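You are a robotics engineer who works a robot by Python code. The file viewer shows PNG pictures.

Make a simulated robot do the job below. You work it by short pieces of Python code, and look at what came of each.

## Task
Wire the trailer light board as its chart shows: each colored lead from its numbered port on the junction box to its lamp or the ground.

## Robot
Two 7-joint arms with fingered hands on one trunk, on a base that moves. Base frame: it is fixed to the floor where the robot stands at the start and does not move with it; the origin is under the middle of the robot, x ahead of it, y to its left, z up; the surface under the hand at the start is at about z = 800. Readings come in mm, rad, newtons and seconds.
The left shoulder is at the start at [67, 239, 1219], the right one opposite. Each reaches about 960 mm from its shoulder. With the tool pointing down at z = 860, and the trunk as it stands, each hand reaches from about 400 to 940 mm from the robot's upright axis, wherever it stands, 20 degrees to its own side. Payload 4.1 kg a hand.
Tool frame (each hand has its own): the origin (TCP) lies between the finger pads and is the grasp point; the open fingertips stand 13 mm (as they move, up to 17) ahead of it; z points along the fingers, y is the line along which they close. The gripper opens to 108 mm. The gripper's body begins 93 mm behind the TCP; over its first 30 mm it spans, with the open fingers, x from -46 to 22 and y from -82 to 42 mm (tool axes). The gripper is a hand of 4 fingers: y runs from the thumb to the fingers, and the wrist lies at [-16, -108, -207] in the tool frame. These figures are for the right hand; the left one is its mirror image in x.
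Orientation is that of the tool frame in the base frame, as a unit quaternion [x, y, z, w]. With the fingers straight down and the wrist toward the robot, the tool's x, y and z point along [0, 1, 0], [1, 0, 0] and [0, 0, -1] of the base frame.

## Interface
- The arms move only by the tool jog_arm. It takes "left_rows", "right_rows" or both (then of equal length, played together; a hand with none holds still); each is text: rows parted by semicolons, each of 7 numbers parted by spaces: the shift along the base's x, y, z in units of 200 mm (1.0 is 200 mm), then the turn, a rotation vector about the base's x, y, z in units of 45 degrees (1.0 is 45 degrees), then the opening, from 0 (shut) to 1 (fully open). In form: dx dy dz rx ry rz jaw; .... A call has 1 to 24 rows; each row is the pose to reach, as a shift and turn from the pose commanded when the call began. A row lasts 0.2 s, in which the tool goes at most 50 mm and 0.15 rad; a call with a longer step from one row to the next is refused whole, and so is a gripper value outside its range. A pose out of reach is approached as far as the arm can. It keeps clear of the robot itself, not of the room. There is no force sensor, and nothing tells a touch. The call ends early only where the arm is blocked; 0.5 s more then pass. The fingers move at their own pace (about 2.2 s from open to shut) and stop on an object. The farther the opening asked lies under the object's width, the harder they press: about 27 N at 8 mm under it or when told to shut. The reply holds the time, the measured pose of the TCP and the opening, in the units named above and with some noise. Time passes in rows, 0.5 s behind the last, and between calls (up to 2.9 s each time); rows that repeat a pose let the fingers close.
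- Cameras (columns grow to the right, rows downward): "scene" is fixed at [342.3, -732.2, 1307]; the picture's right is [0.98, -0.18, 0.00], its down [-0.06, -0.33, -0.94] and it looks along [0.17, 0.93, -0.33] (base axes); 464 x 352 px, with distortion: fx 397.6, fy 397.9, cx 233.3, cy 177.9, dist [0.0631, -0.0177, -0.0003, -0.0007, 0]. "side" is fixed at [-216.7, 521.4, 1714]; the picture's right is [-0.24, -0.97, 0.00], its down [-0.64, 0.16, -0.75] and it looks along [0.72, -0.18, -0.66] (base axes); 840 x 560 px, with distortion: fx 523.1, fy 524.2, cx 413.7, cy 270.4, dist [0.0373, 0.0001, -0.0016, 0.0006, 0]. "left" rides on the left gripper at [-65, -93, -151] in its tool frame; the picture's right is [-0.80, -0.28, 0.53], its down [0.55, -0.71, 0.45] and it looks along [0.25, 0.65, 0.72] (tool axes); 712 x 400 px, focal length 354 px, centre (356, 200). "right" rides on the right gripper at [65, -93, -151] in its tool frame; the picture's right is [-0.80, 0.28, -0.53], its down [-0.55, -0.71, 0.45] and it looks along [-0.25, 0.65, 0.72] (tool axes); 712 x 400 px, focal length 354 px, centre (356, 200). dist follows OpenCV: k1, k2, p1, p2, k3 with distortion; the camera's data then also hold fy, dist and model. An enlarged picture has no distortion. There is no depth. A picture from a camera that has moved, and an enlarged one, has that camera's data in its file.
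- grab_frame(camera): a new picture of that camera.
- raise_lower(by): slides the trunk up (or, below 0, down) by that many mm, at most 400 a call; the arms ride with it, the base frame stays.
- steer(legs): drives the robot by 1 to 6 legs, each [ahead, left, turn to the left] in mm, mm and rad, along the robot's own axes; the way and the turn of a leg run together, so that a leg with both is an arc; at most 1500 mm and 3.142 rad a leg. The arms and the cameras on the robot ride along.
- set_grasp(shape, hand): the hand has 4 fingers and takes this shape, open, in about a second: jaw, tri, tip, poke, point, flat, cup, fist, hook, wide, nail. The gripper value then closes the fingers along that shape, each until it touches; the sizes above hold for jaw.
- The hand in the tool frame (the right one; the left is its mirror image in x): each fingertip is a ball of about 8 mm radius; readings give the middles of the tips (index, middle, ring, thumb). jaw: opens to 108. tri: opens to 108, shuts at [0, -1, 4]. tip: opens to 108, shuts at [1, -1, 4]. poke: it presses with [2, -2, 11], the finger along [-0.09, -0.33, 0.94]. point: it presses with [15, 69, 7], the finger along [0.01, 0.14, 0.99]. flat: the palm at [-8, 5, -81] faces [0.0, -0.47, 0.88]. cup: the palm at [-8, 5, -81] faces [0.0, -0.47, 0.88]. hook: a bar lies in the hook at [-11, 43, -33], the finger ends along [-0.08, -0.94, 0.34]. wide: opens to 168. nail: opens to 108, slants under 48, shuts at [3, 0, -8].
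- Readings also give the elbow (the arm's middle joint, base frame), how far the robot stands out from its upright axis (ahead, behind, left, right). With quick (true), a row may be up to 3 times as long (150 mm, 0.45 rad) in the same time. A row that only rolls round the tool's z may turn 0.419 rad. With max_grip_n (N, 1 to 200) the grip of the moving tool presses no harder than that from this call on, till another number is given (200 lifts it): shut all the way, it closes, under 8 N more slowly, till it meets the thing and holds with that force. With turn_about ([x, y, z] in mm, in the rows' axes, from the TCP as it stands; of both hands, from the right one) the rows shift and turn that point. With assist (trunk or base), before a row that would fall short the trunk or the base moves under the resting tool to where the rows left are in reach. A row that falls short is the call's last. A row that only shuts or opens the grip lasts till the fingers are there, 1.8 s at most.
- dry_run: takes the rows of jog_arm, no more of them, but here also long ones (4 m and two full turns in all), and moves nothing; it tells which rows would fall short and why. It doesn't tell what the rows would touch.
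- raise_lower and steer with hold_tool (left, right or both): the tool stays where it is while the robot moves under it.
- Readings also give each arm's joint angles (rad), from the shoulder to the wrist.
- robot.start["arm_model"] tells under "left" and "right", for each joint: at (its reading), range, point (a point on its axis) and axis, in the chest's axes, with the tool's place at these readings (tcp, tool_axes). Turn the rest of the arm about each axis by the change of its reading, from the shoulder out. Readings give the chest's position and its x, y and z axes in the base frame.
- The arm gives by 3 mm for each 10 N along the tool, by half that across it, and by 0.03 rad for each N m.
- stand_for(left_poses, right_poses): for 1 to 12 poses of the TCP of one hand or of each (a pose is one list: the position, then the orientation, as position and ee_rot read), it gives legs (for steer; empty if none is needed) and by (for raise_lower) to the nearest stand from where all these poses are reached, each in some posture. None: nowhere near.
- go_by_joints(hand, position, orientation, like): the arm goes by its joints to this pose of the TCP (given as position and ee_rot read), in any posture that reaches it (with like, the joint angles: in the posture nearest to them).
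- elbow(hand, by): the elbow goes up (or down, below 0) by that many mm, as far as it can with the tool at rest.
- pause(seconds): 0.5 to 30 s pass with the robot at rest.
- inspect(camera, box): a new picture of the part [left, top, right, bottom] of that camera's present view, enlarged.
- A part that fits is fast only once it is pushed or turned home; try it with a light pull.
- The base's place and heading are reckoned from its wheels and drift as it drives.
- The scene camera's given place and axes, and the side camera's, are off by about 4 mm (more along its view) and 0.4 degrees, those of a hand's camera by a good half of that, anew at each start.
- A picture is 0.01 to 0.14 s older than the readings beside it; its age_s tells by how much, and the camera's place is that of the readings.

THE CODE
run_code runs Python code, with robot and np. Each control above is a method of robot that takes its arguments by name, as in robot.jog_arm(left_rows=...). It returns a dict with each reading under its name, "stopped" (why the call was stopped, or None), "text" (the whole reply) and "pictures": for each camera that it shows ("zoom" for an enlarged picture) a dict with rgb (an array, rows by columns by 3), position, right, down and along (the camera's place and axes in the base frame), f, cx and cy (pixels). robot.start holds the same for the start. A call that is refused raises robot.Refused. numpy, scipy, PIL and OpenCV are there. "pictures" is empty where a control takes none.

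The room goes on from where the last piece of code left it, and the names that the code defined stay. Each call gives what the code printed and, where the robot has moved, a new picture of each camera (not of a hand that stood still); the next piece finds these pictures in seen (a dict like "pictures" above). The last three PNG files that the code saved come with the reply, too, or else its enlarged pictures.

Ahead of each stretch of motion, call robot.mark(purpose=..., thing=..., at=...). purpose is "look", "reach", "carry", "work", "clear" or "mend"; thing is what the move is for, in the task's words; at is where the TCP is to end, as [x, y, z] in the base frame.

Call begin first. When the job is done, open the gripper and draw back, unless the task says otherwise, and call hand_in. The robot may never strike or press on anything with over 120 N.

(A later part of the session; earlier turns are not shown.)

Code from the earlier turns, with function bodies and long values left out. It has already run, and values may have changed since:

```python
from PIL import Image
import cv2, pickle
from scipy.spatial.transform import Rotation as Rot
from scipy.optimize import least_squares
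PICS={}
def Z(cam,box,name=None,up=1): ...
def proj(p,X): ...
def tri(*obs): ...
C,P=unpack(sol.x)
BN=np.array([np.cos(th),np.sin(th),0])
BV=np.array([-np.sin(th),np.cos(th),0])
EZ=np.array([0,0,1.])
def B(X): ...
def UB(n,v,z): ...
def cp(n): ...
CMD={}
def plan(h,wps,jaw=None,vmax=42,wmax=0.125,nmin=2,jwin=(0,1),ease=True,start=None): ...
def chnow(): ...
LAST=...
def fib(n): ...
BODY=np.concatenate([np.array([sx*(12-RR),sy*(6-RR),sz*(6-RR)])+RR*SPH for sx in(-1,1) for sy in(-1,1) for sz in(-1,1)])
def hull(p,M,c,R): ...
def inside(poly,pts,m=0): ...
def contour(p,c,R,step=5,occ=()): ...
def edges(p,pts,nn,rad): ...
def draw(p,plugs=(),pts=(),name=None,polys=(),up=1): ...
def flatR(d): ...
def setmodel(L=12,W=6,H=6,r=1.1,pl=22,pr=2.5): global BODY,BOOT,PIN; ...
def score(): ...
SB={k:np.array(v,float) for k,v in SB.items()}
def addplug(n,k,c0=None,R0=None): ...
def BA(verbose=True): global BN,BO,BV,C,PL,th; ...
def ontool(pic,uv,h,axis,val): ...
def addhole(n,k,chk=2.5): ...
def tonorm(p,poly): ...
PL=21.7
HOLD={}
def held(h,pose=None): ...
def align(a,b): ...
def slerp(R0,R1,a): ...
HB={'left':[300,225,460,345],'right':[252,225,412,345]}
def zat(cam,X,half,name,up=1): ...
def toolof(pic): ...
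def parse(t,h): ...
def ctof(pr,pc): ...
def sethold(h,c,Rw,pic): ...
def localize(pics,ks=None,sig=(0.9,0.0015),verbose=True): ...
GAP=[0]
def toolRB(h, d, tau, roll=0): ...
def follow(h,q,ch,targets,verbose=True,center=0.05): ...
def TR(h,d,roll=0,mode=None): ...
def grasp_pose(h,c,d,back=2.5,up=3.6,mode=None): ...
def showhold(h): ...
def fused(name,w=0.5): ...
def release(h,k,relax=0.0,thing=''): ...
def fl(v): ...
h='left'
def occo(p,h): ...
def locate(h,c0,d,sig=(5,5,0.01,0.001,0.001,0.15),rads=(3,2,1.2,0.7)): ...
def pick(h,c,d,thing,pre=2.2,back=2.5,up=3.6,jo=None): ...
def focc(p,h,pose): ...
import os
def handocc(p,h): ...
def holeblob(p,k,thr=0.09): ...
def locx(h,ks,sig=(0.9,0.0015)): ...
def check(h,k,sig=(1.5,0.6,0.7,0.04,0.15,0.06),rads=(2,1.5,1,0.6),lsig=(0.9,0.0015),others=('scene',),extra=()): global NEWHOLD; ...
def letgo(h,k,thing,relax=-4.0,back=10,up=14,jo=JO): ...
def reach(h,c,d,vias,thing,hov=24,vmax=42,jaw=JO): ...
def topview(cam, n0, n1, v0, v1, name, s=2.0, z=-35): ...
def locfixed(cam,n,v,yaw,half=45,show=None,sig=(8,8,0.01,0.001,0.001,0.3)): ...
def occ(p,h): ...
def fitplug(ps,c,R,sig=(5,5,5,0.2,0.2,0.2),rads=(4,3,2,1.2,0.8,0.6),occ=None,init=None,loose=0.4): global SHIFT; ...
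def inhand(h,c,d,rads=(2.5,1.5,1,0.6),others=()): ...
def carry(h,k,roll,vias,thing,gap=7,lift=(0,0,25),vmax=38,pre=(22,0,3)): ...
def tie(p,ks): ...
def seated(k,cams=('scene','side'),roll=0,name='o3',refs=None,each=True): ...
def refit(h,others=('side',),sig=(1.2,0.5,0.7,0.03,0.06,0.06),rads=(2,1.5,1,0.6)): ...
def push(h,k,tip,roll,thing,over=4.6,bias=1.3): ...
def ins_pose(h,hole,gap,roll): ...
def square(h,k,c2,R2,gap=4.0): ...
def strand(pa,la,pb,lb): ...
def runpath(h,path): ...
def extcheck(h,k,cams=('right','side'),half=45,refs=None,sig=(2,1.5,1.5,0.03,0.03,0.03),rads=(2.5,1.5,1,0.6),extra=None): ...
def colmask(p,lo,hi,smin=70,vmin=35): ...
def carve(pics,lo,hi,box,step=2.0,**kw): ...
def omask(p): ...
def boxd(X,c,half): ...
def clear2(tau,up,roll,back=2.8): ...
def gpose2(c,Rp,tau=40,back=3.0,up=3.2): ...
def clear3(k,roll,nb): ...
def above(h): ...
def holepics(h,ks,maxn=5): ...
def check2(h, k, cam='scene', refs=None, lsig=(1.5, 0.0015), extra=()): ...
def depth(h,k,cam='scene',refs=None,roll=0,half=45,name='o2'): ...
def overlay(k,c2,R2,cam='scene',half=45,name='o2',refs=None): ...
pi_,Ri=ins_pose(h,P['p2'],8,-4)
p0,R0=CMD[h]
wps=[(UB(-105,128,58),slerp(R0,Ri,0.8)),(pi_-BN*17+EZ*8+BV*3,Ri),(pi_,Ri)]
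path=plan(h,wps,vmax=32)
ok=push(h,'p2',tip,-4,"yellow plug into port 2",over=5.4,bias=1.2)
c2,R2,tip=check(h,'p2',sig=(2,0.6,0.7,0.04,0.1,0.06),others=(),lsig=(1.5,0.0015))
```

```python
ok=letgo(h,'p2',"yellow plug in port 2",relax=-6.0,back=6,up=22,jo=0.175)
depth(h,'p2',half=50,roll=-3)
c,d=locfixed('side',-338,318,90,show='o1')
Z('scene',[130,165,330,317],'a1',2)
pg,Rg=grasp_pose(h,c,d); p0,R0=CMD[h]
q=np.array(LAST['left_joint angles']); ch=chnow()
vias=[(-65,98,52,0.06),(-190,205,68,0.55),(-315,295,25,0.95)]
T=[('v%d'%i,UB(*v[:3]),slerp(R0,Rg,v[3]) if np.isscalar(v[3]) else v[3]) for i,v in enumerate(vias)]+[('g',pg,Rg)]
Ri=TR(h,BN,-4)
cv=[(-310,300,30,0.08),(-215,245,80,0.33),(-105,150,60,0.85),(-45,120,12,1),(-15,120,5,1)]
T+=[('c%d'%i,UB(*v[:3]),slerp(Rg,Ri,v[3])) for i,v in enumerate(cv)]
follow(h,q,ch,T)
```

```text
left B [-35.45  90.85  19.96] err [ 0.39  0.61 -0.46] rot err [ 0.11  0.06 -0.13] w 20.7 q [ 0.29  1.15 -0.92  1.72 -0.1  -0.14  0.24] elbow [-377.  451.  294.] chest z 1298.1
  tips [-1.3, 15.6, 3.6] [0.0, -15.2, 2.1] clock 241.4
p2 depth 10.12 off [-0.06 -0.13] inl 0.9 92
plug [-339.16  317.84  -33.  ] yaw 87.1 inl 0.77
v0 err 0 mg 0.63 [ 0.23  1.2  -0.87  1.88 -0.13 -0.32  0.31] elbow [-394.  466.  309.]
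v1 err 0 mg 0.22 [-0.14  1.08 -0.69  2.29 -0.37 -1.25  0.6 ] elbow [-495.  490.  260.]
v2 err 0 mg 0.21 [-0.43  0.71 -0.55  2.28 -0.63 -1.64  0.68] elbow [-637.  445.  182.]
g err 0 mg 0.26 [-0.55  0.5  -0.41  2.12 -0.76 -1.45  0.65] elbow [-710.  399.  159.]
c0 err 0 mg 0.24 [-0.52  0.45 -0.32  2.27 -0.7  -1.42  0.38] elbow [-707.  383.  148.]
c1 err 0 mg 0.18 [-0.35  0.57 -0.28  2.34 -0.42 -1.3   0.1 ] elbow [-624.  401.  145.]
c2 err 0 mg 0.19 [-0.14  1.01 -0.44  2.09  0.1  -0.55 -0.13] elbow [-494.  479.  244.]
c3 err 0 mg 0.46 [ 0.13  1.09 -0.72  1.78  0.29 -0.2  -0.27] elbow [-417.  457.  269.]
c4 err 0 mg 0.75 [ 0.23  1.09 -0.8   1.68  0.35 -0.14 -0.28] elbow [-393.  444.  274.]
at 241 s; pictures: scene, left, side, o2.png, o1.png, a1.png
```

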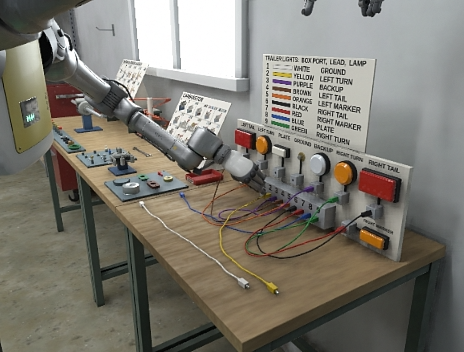

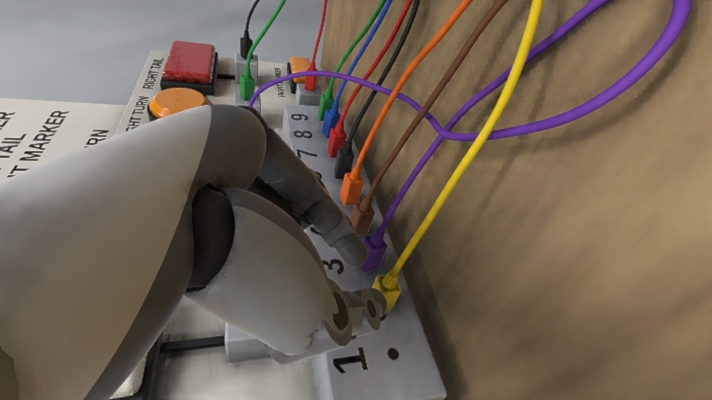

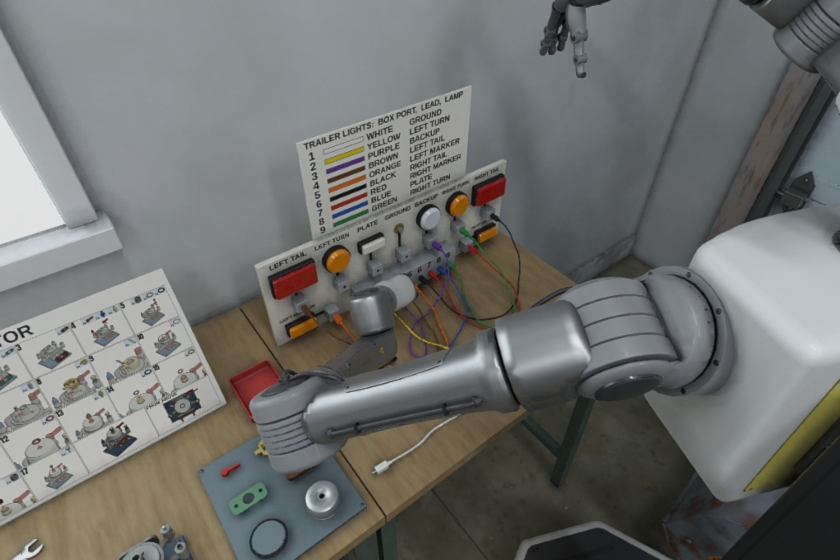

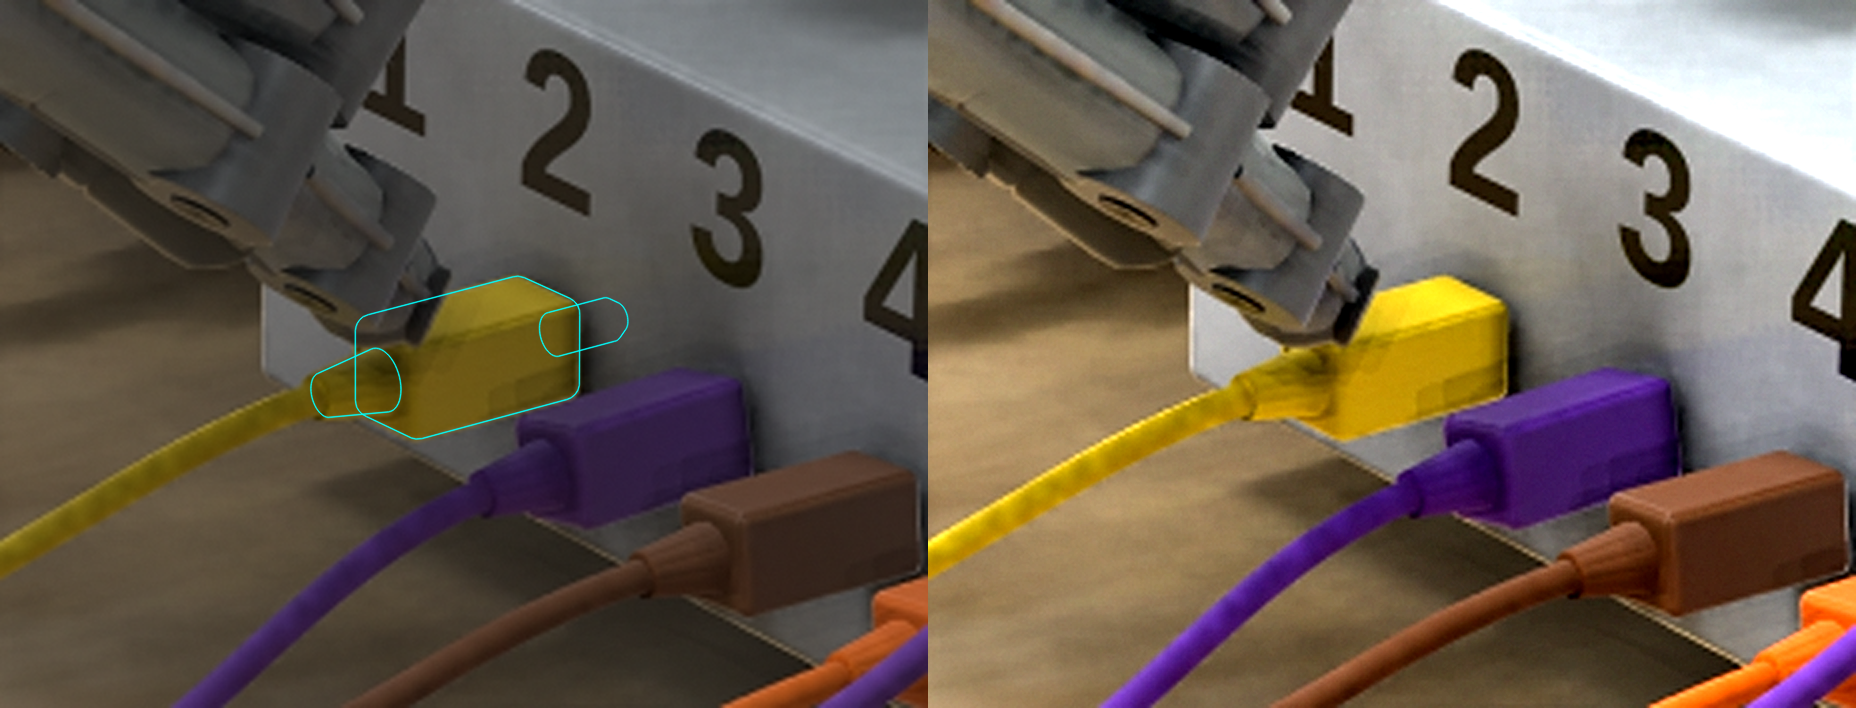

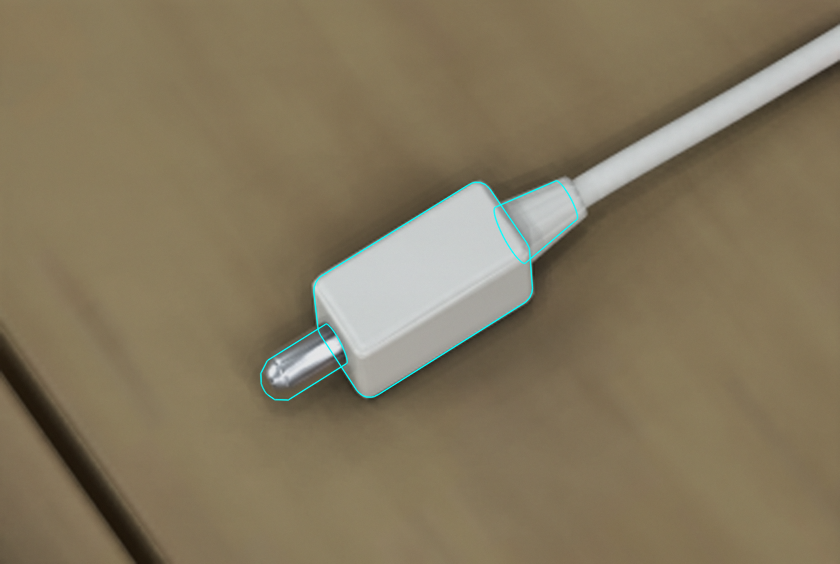

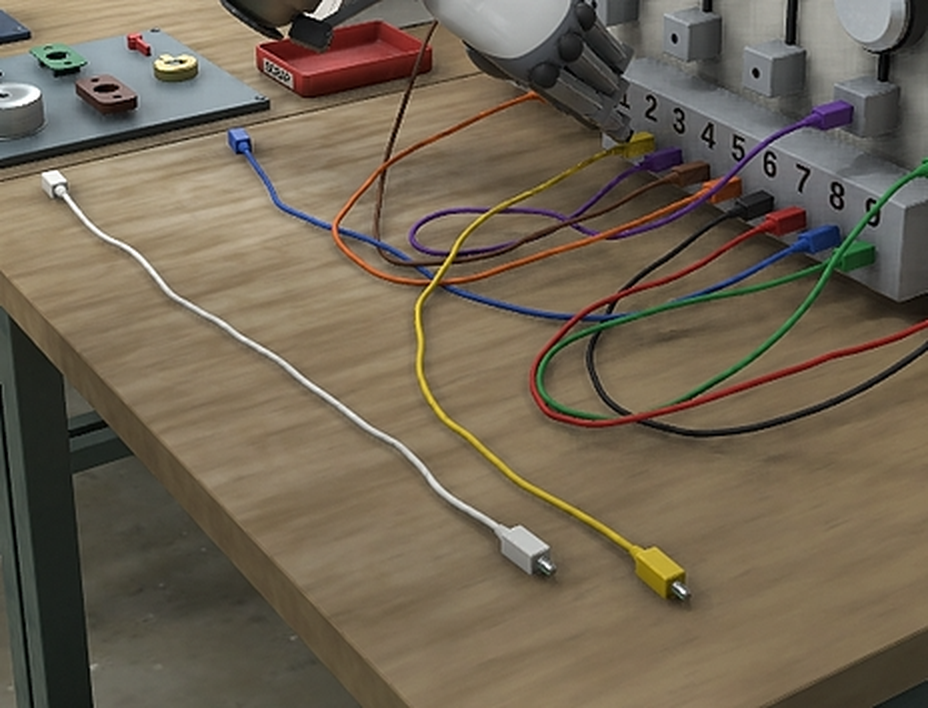

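```python
ok=reach(h,c,d,vias,"white lead's left plug",jaw=0.2)
if ok:
    cs,ds=c.copy(),d.copy()
    c,d=locate(h,c,d)
    seated('p3',cams=('scene','side'),roll=0)
```

```text
left B [-338.87  311.42   -3.54] err [ 1.67  1.02 -0.54] rot err [-0.1  -0.08 -0.23] w 20.6 q [-0.43  0.83 -0.69  2.23 -0.61 -1.72  0.92] elbow [-619.  470.  208.] chest z 1297.8
  tips [-0.2, 17.5, 5.3] [0.7, -18.9, 3.2] clock 245.1
plug [-338.83  316.78  -33.  ] yaw 86.5 moved [-1.04 -0.38] inl 0.65 118 cmd-tool [ 0.09 -0.62  1.4 ]
p3 ['scene'] depth 9.63 off [-0.18 -0.34] rot [-11.7  -1.1   0.6] inl 0.78 110
p3 ['side'] depth 9.48 off [ 0.31 -0.17] rot [-10.7  -1.3  -0.1] inl 0.95 112
p3 ['scene', 'side'] depth 9.81 off [ 0.05 -0.47] rot [-11.2  -1.3  -0. ] inl 0.87 224
at 245 s; pictures: scene, left, side, a.png, o1.png, o3.png
```

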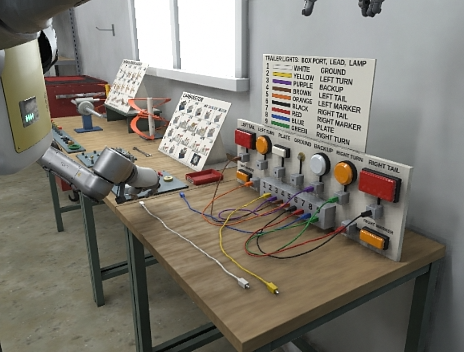

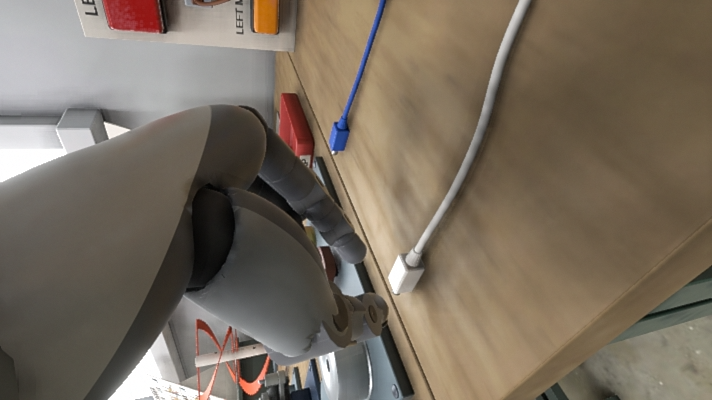

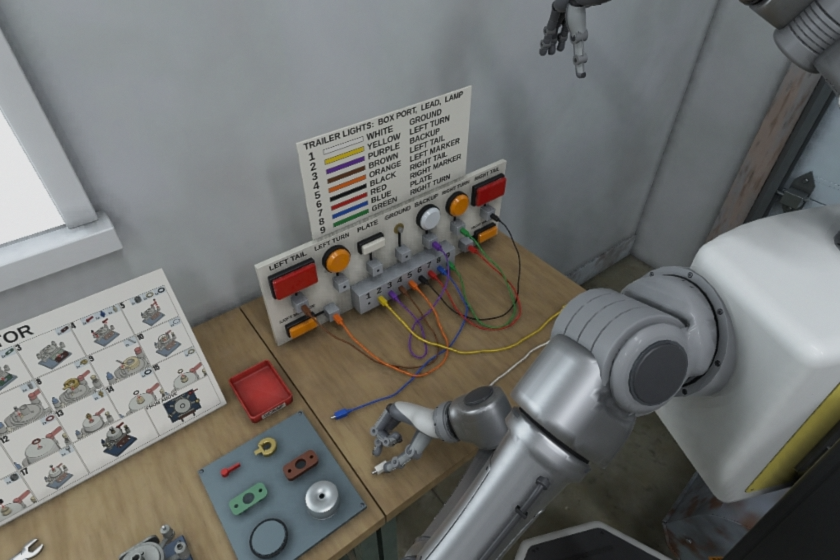

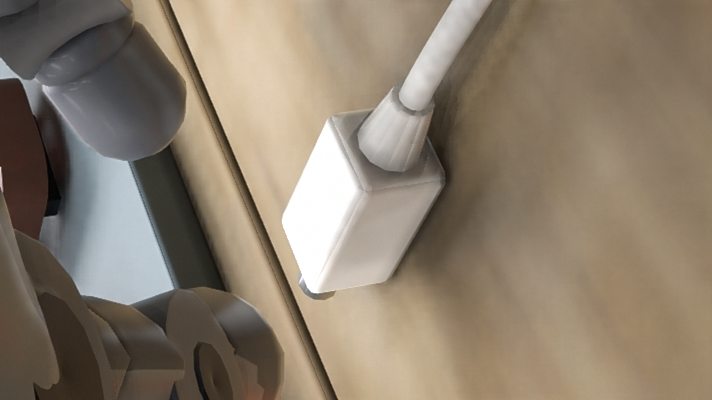

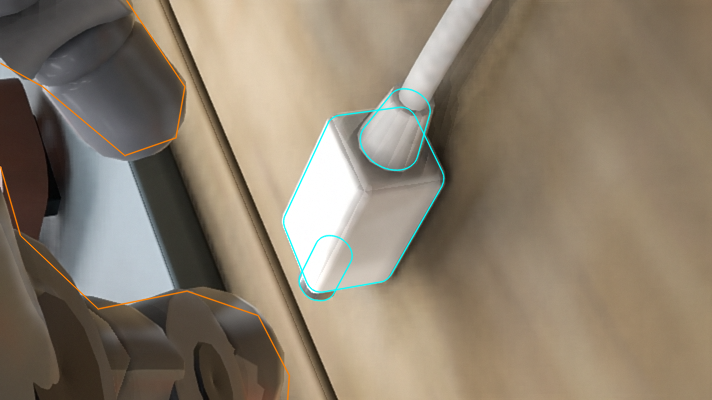

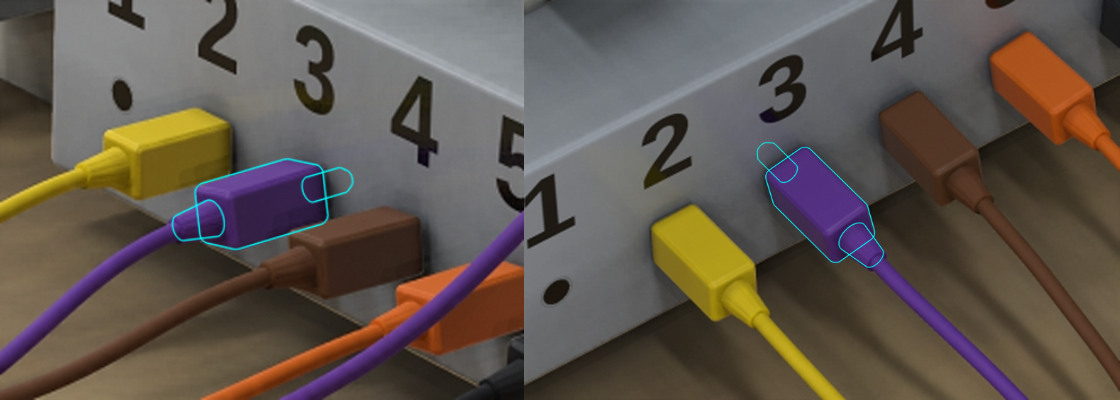

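```python
c=(c+cs)/2; d=(d+ds)/np.linalg.norm(d+ds)
pg,Rg=pick(h,c,d,"white lead's left plug",pre=1.8,back=5.0,up=3.4)
inhand(h,c,d,others=('side',)); above(h)
print([(r_,clear3('p1',r_,['p2'])) for r_ in (-12,-8,-4,0)])
```

```text
left B [-341.6   311.38  -27.04] err [-1.31  0.31  0.16] rot err [-0.1  -0.08  0.09] w 14.0 q [-0.43  0.81 -0.7   2.16 -0.62 -1.67  0.96] elbow [-622.  465.  203.] chest z 1297.8
  tips [-2.2, 11.7, 2.4] [-1.1, -10.5, 1.6] clock 247.2
 hold: centre [ 3.53 -1.26 -4.98] tip [25.17  0.28 -4.5 ] rpy [ 0.76 -1.24  4.07]
 fit [-2.54 -0.26 -0.75] shift [-0.58  1.17 -0.29] inl 0.72 180
 tips in plug frame (along, across, above) [-3.2  0.9  2.5] gap 22.2
[(-12, [19.0, 3.6]), (-8, [19.0, 2.3]), (-4, [19.0, 0.9]), (0, [19.0, -0.5])]
at 247 s; pictures: scene, left, side, o2.png
```

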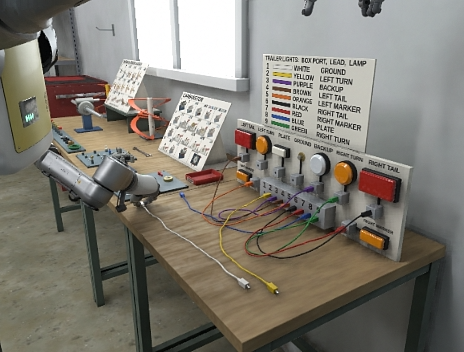

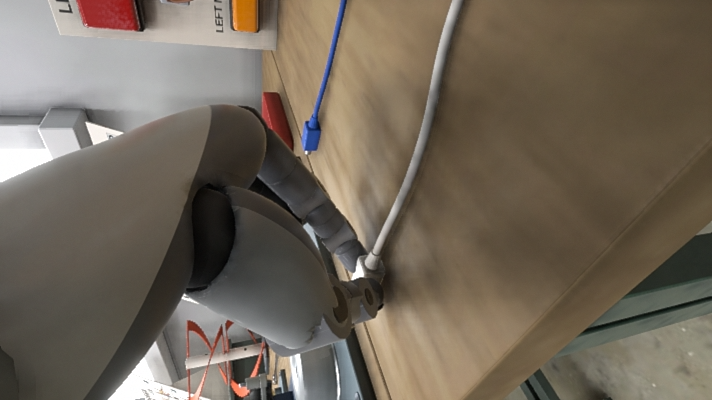

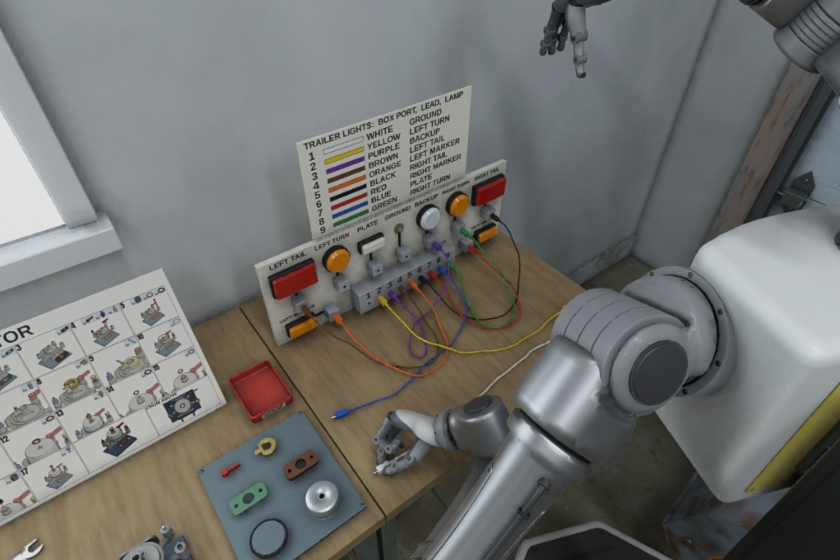

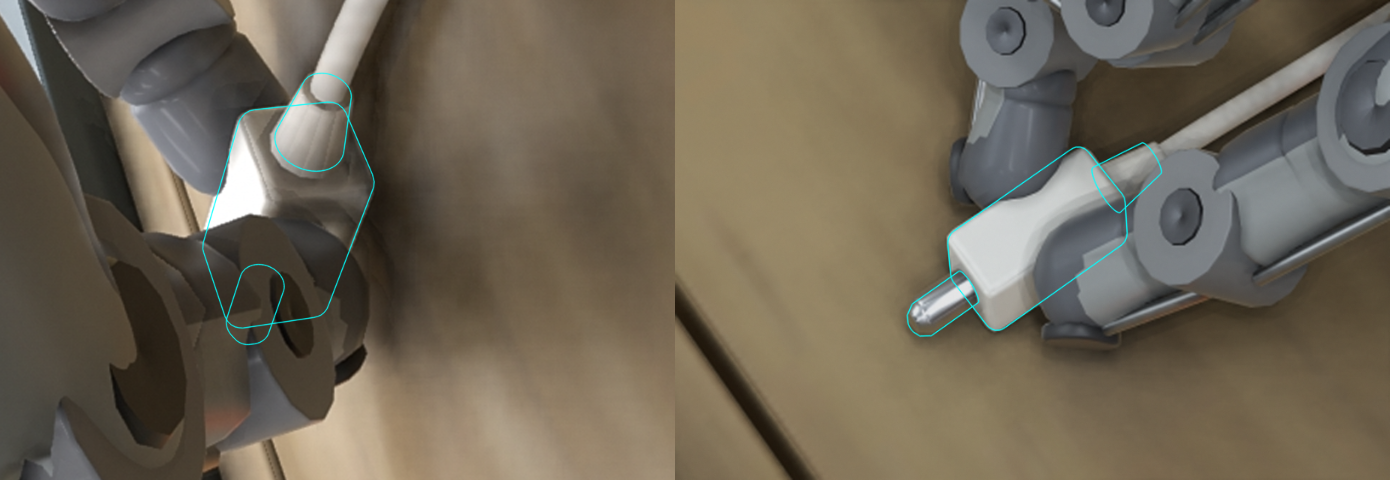

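```python
pi_,Ri=ins_pose(h,P['p1'],8,-8); p0,R0=CMD[h]
wps=[(p0+EZ*20+BN*2,R0),(UB(-302,296,36),slerp(R0,Ri,0.08)),(UB(-205,240,80),slerp(R0,Ri,0.33))]
path=plan(h,wps,vmax=36); print(len(path))
robot.mark(purpose="carry",thing="white lead to port 1",at=fl(pi_))
ok=runpath(h,path)
refit(h); above(h)
```

```text
8
left B [-205.95  240.55   80.36] err [-0.95  0.55  0.36] rot err [ 0.19  0.27 -0.03] w 12.2 q [-0.22  1.08 -0.63  2.35 -0.38 -1.39  0.67] elbow [-513.  500.  265.] chest z 1298.3
  tips [-0.4, 10.3, 3.7] [-1.1, -10.5, 1.6] clock 249.3
 hold: centre [ 4.07 -1.38 -5.22] tip [25.71  0.16 -4.64] rpy [ 1.67 -1.47  4.09]
 fit [ 0.53 -0.17 -0.24] shift [-0.52  1.61 -0.5 ] inl 0.73 162
 tips in plug frame (along, across, above) [-2.5  1.8  2.8] gap 20.8
at 249 s; pictures: scene, left, side, o2.png
```

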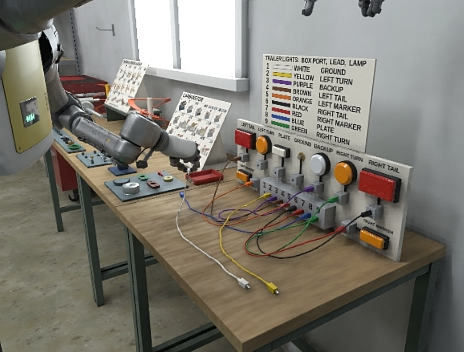

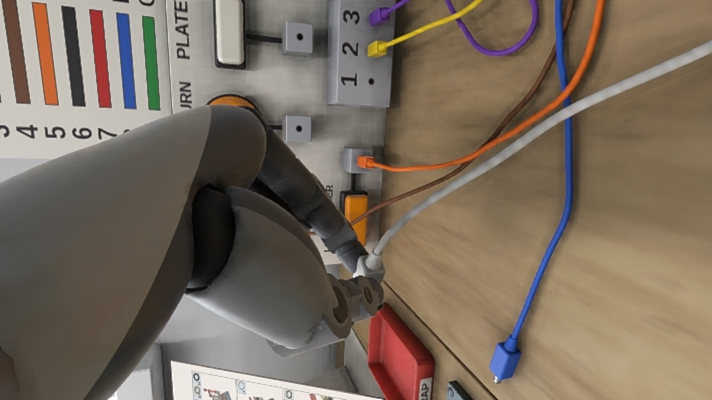

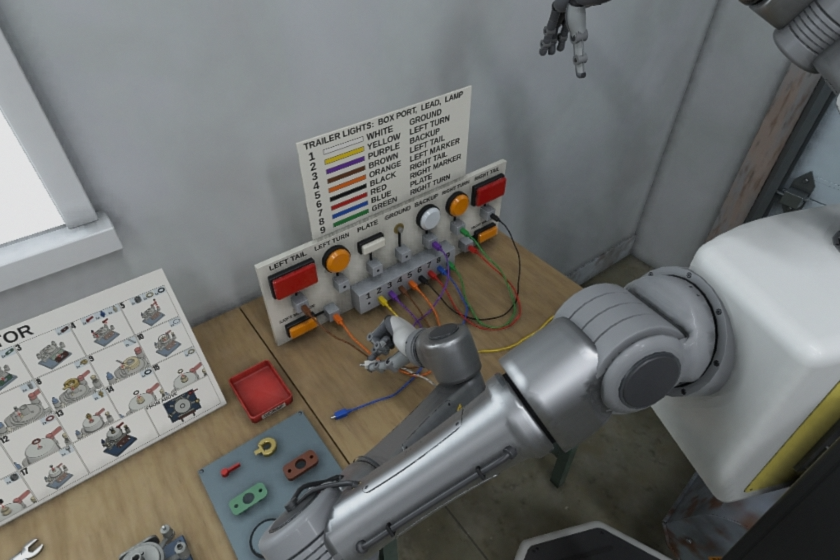

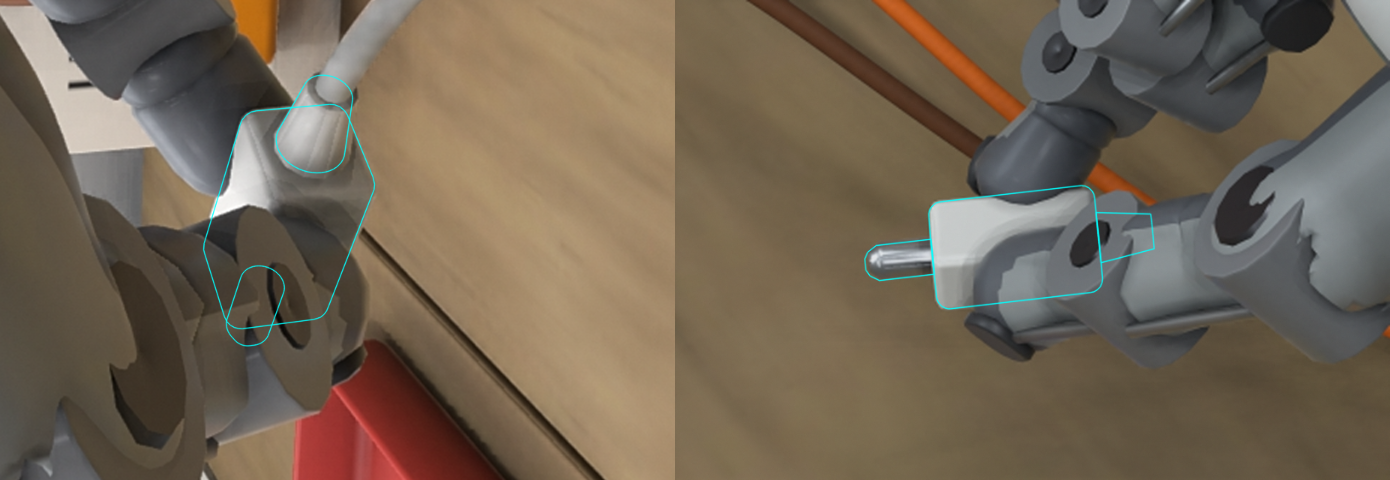

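```python
pi_,Ri=ins_pose(h,P['p1'],8,-8); p0,R0=CMD[h]
wps=[(UB(-112,152,60),slerp(R0,Ri,0.8)),(pi_-BN*17+EZ*8+BV*3,Ri),(pi_,Ri)]
path=plan(h,wps,vmax=32); print(len(path)); GAP[0]=8
robot.mark(purpose="carry",thing="white lead to port 1",at=fl(pi_))
ok=runpath(h,path)
if ok:
    c2,R2,tip=check(h,'p1',sig=(1,0.5,0.6,0.04,0.1,0.05),others=(),lsig=(1.5,0.0015)); ps=overlay('p1',c2,R2)
```

```text
13
left B [-32.84 120.01   4.96] err [0.08 0.23 0.23] rot err [-0.05  0.19 -0.17] w 12.2 q [ 0.19  1.1  -0.78  1.54 -0.36  0.14  0.43] elbow [-400.  452.  276.] chest z 1297.4
  tips [-0.4, 10.3, 3.7] [-1.1, -10.5, 1.6] clock 252.4
 no holes
hand tip [-8.62 -2.6  -3.76] axis [ 1.   -0.   -0.03] slip [-0.43  0.16 -0.37] [ 0.4  1.3 -0.1] inl 0.83 70
 tool-cmd [-0.76 -0.03 -2.52]
  [('p1', array([-0.1,  0.7]))]
at 252 s; pictures: scene, left, side, o1.png, o2.png
```

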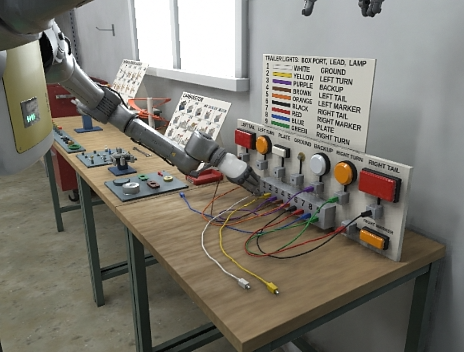

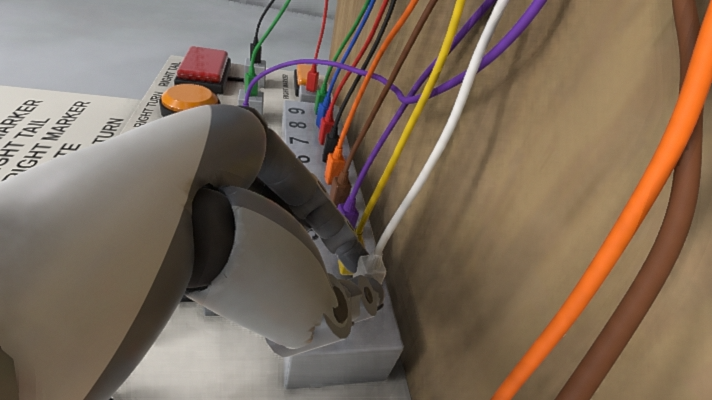

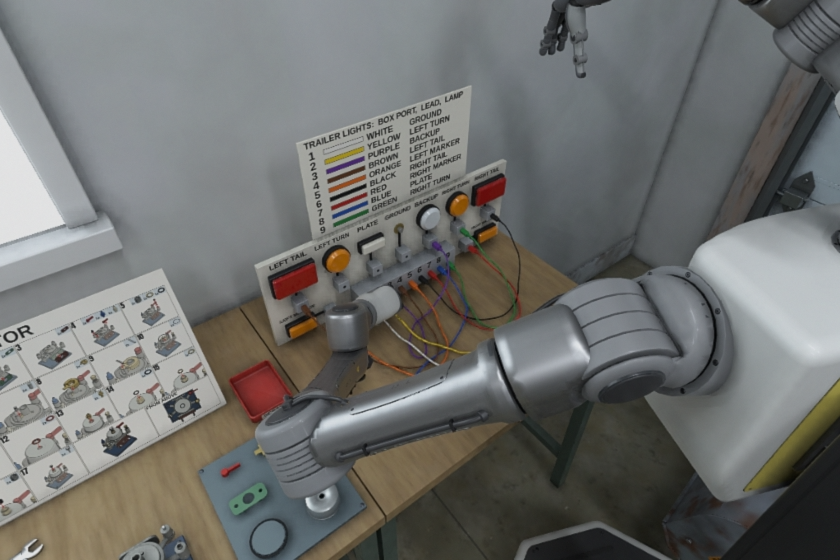

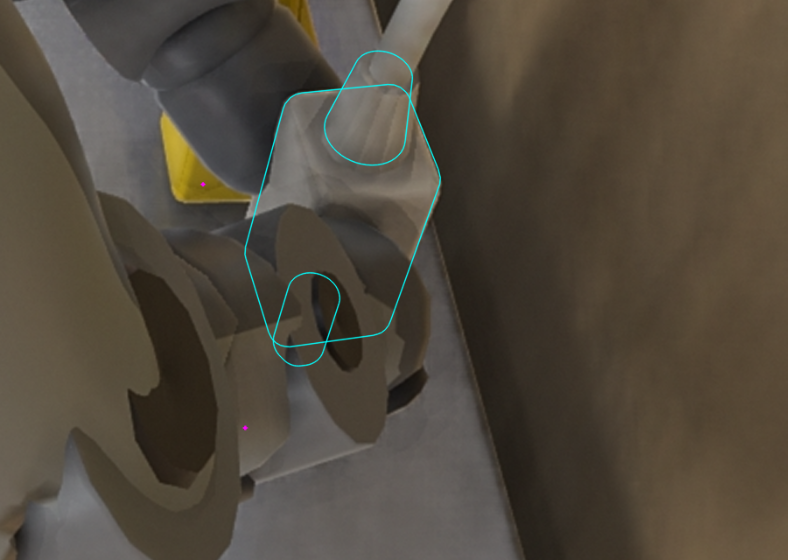

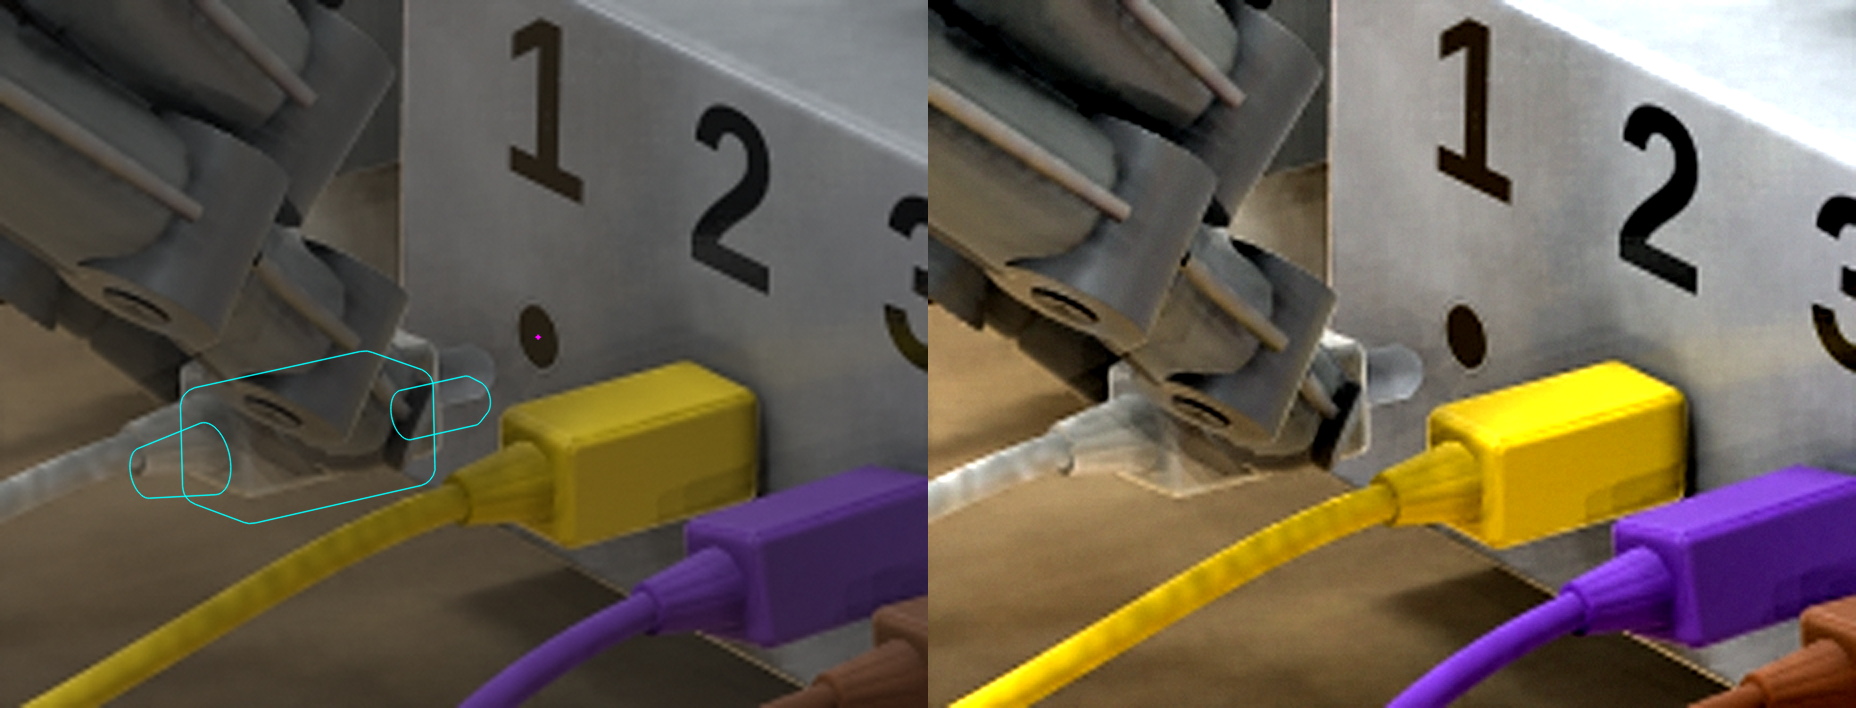

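```python
Z(h,HB[h],'a'); pa=cp('a'); os.remove('a.png')
Ry=Rot.from_rotvec(BN*np.radians(-3)).as_matrix()@flatR(BN); cy=P['p2']+BN*(10.0-PL)
# window round the yellow corner
s=640/560; X0_,Y0_=250,100
f_=lambda u,v:((u*s+X0_)/2,(v*s+Y0_)/2)
W_=np.array([f_(150,118),f_(168,112),f_(205,180),f_(240,196),f_(240,222),f_(150,222)])
pts,X,nn,w=contour(pa,cy,Ry,step=2); 
hsv=cv2.cvtColor(pa['rgb'],cv2.COLOR_RGB2HSV); m=((hsv[...,0]>18)&(hsv[...,0]<35)&(hsv[...,1]>170)).astype(np.uint8)
cs_,_=cv2.findContours(m,cv2.RETR_EXTERNAL,cv2.CHAIN_APPROX_NONE); E=np.concatenate([q[:,0] for q in cs_])+0.5
E=E[inside(W_,E,0)] ; E=E[(E[:,0]<f_(178,0)[0])|(E[:,1]>f_(0,200)[1])]
poly=hull(pa,BODY,cy,Ry)[0].astype(np.float32)
sol=least_squares(lambda d:[cv2.pointPolygonTest(poly.reshape(-1,1,2),tuple(map(float,e-d)),True)-0.5 for e in E],[-3,-10],loss='soft_l1',diff_step=0.02)
print(len(E),sol.x,np.std(sol.fun))
pl=dict(pa); pl['cx']+=sol.x[0]; pl['cy']+=sol.x[1]
pose=toolof(PICS['a']); c,R=held(h,pose)
sc_=pa['f']/((c-pa['position'])@pa['along']); c=c-(pa['right']*sol.x[0]+pa['down']*sol.x[1])/sc_
c2,R2,i=fitplug([pl],c,R,sig=(1,0.6,0.7,0.04,0.02,0.02),occ=[occ(pa,h)],rads=(2,1.2,0.7))
t_=c2+R2[:,0]*(PL-2.6); uv=proj(pl,t_)[0]
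Xt,e=tri((pl,uv),(ps,((1397-928)/2,370/2))); print('hand',B(c2+R2[:,0]*PL)-SB['p1'],'tri',B(Xt+R2[:,0]*2.6)-SB['p1'],e,'axis',R2[:,0]@np.c_[BN,BV,EZ])
im=draw(pl,[(cy,Ry),(c2,R2)],pts=[P['p1']],up=2)[100:740,250:1150]; im2=draw(ps,[(c2+Xt-t_,R2)],up=2)
Image.fromarray(np.hstack([cv2.resize(m_,None,fx=560/m_.shape[0],fy=560/m_.shape[0]) for m_ in (im,im2)])).save('o2.png')
```

```text
54 [10.82 -6.31] 1.8546765241409466
hand [-7.48 -2.06 -1.67] tri [-7.54 -1.84 -1.2 ] [0.4359053086173523, 0.43590530861730775] axis [ 1.    0.   -0.01]
at 252 s; pictures: o2.png
```

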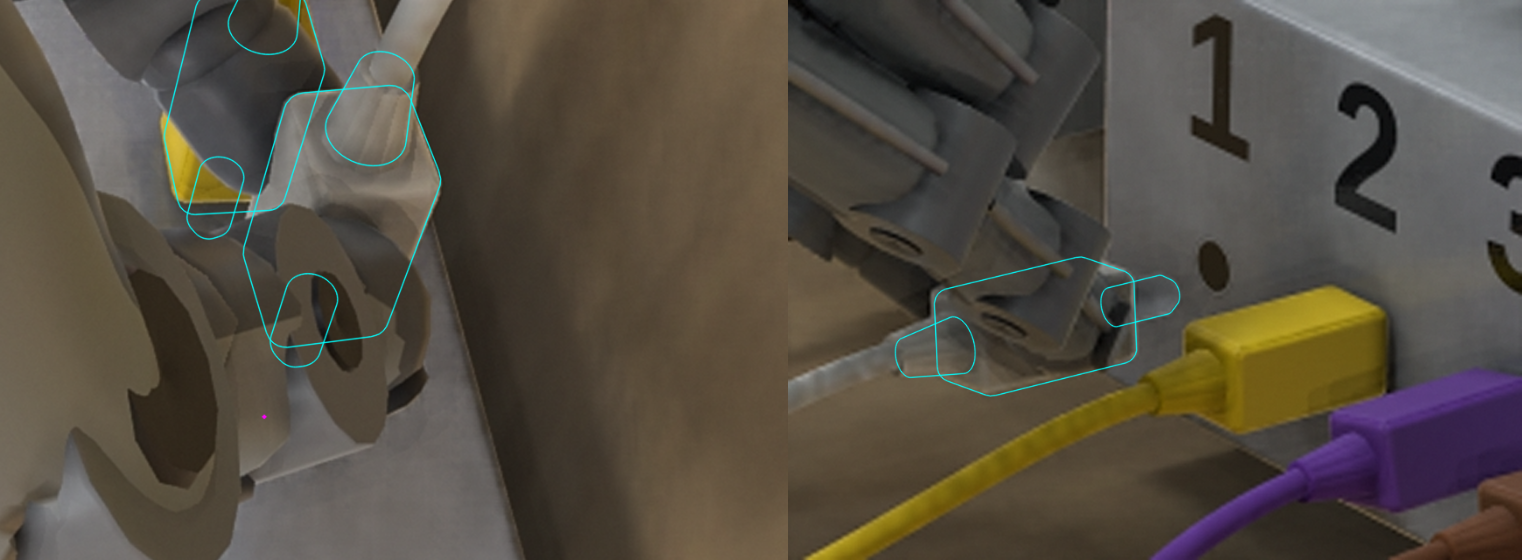

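```python
E2=E[(E[:,0]<f_(174,0)[0])|(E[:,1]>f_(0,200.5)[1])]
best=min(((np.mean([min(abs(cv2.pointPolygonTest(poly.reshape(-1,1,2),(float(e[0]-dx),float(e[1]-dy)),True)-0.5),3)**2 for e in E2]),dx,dy) for dx in np.arange(0,18,0.5) for dy in np.arange(-22,-2,0.5)))
print(len(E2),best); dxy=np.array(best[1:])
pl=dict(pa); pl['cx']+=dxy[0]; pl['cy']+=dxy[1]
c,R=held(h,pose); c=c-(pa['right']*dxy[0]+pa['down']*dxy[1])/sc_
c2,R2,i=fitplug([pl],c,R,sig=(1,0.6,0.7,0.04,0.02,0.02),occ=[occ(pa,h)],rads=(2,1.2,0.7))
t_=c2+R2[:,0]*(PL-2.6); uv=proj(pl,t_)[0]
Xt,e=tri((pl,uv),(ps,((1397-928)/2,370/2))); tip=B(Xt+R2[:,0]*2.6)-SB['p1']; print('hand',B(c2+R2[:,0]*PL)-SB['p1'],'tri',tip,e,'axis',R2[:,0]@np.c_[BN,BV,EZ])
im=draw(pl,[(cy,Ry),(c2,R2)],pts=[P['p1']],up=2)[100:740,250:1150]; im2=draw(ps,[(c2+Xt-t_,R2)],up=2)
Image.fromarray(np.hstack([cv2.resize(m_,None,fx=560/m_.shape[0],fy=560/m_.shape[0]) for m_ in (im,im2)])).save('o2.png')
```

```text
40 (np.float64(1.0410558159276277), np.float64(10.5), np.float64(-8.5))
hand [-7.24 -1.83 -1.72] tri [-7.34 -1.6  -1.28] [0.39803982395071774, 0.39803982395076143] axis [ 1.    0.   -0.01]
at 252 s; pictures: o2.png
```

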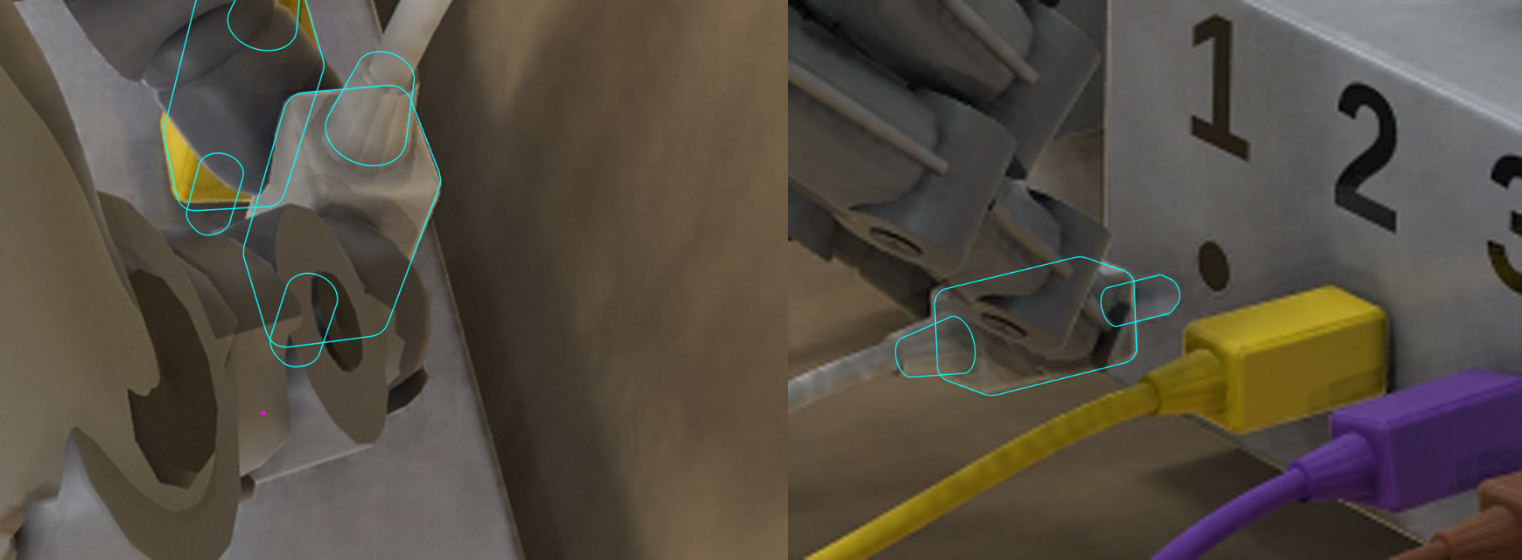

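```python
HOLD[h]=NEWHOLD
tip=np.array([-7.15,-1.3,-1.35])
ok=push(h,'p1',tip,-8,"white plug into port 1",over=5.2,bias=1.2)
depth(h,'p1',half=50,roll=-7)
```

```text
left B [-12.9  119.44   3.76] err [-2.33 -1.48 -1.13] rot err [-0.26  0.15 -0.25] w 12.2 q [ 0.24  1.1  -0.81  1.48 -0.34  0.18  0.44] elbow [-393.  444.  272.] chest z 1298.5
  tips [-0.8, 11.5, 2.9] [-1.2, -11.3, 0.8] clock 254.1
p1 depth 9.06 off [-0.01 -0.02] inl 0.82 39
at 254 s; pictures: scene, left, side, o2.png
```

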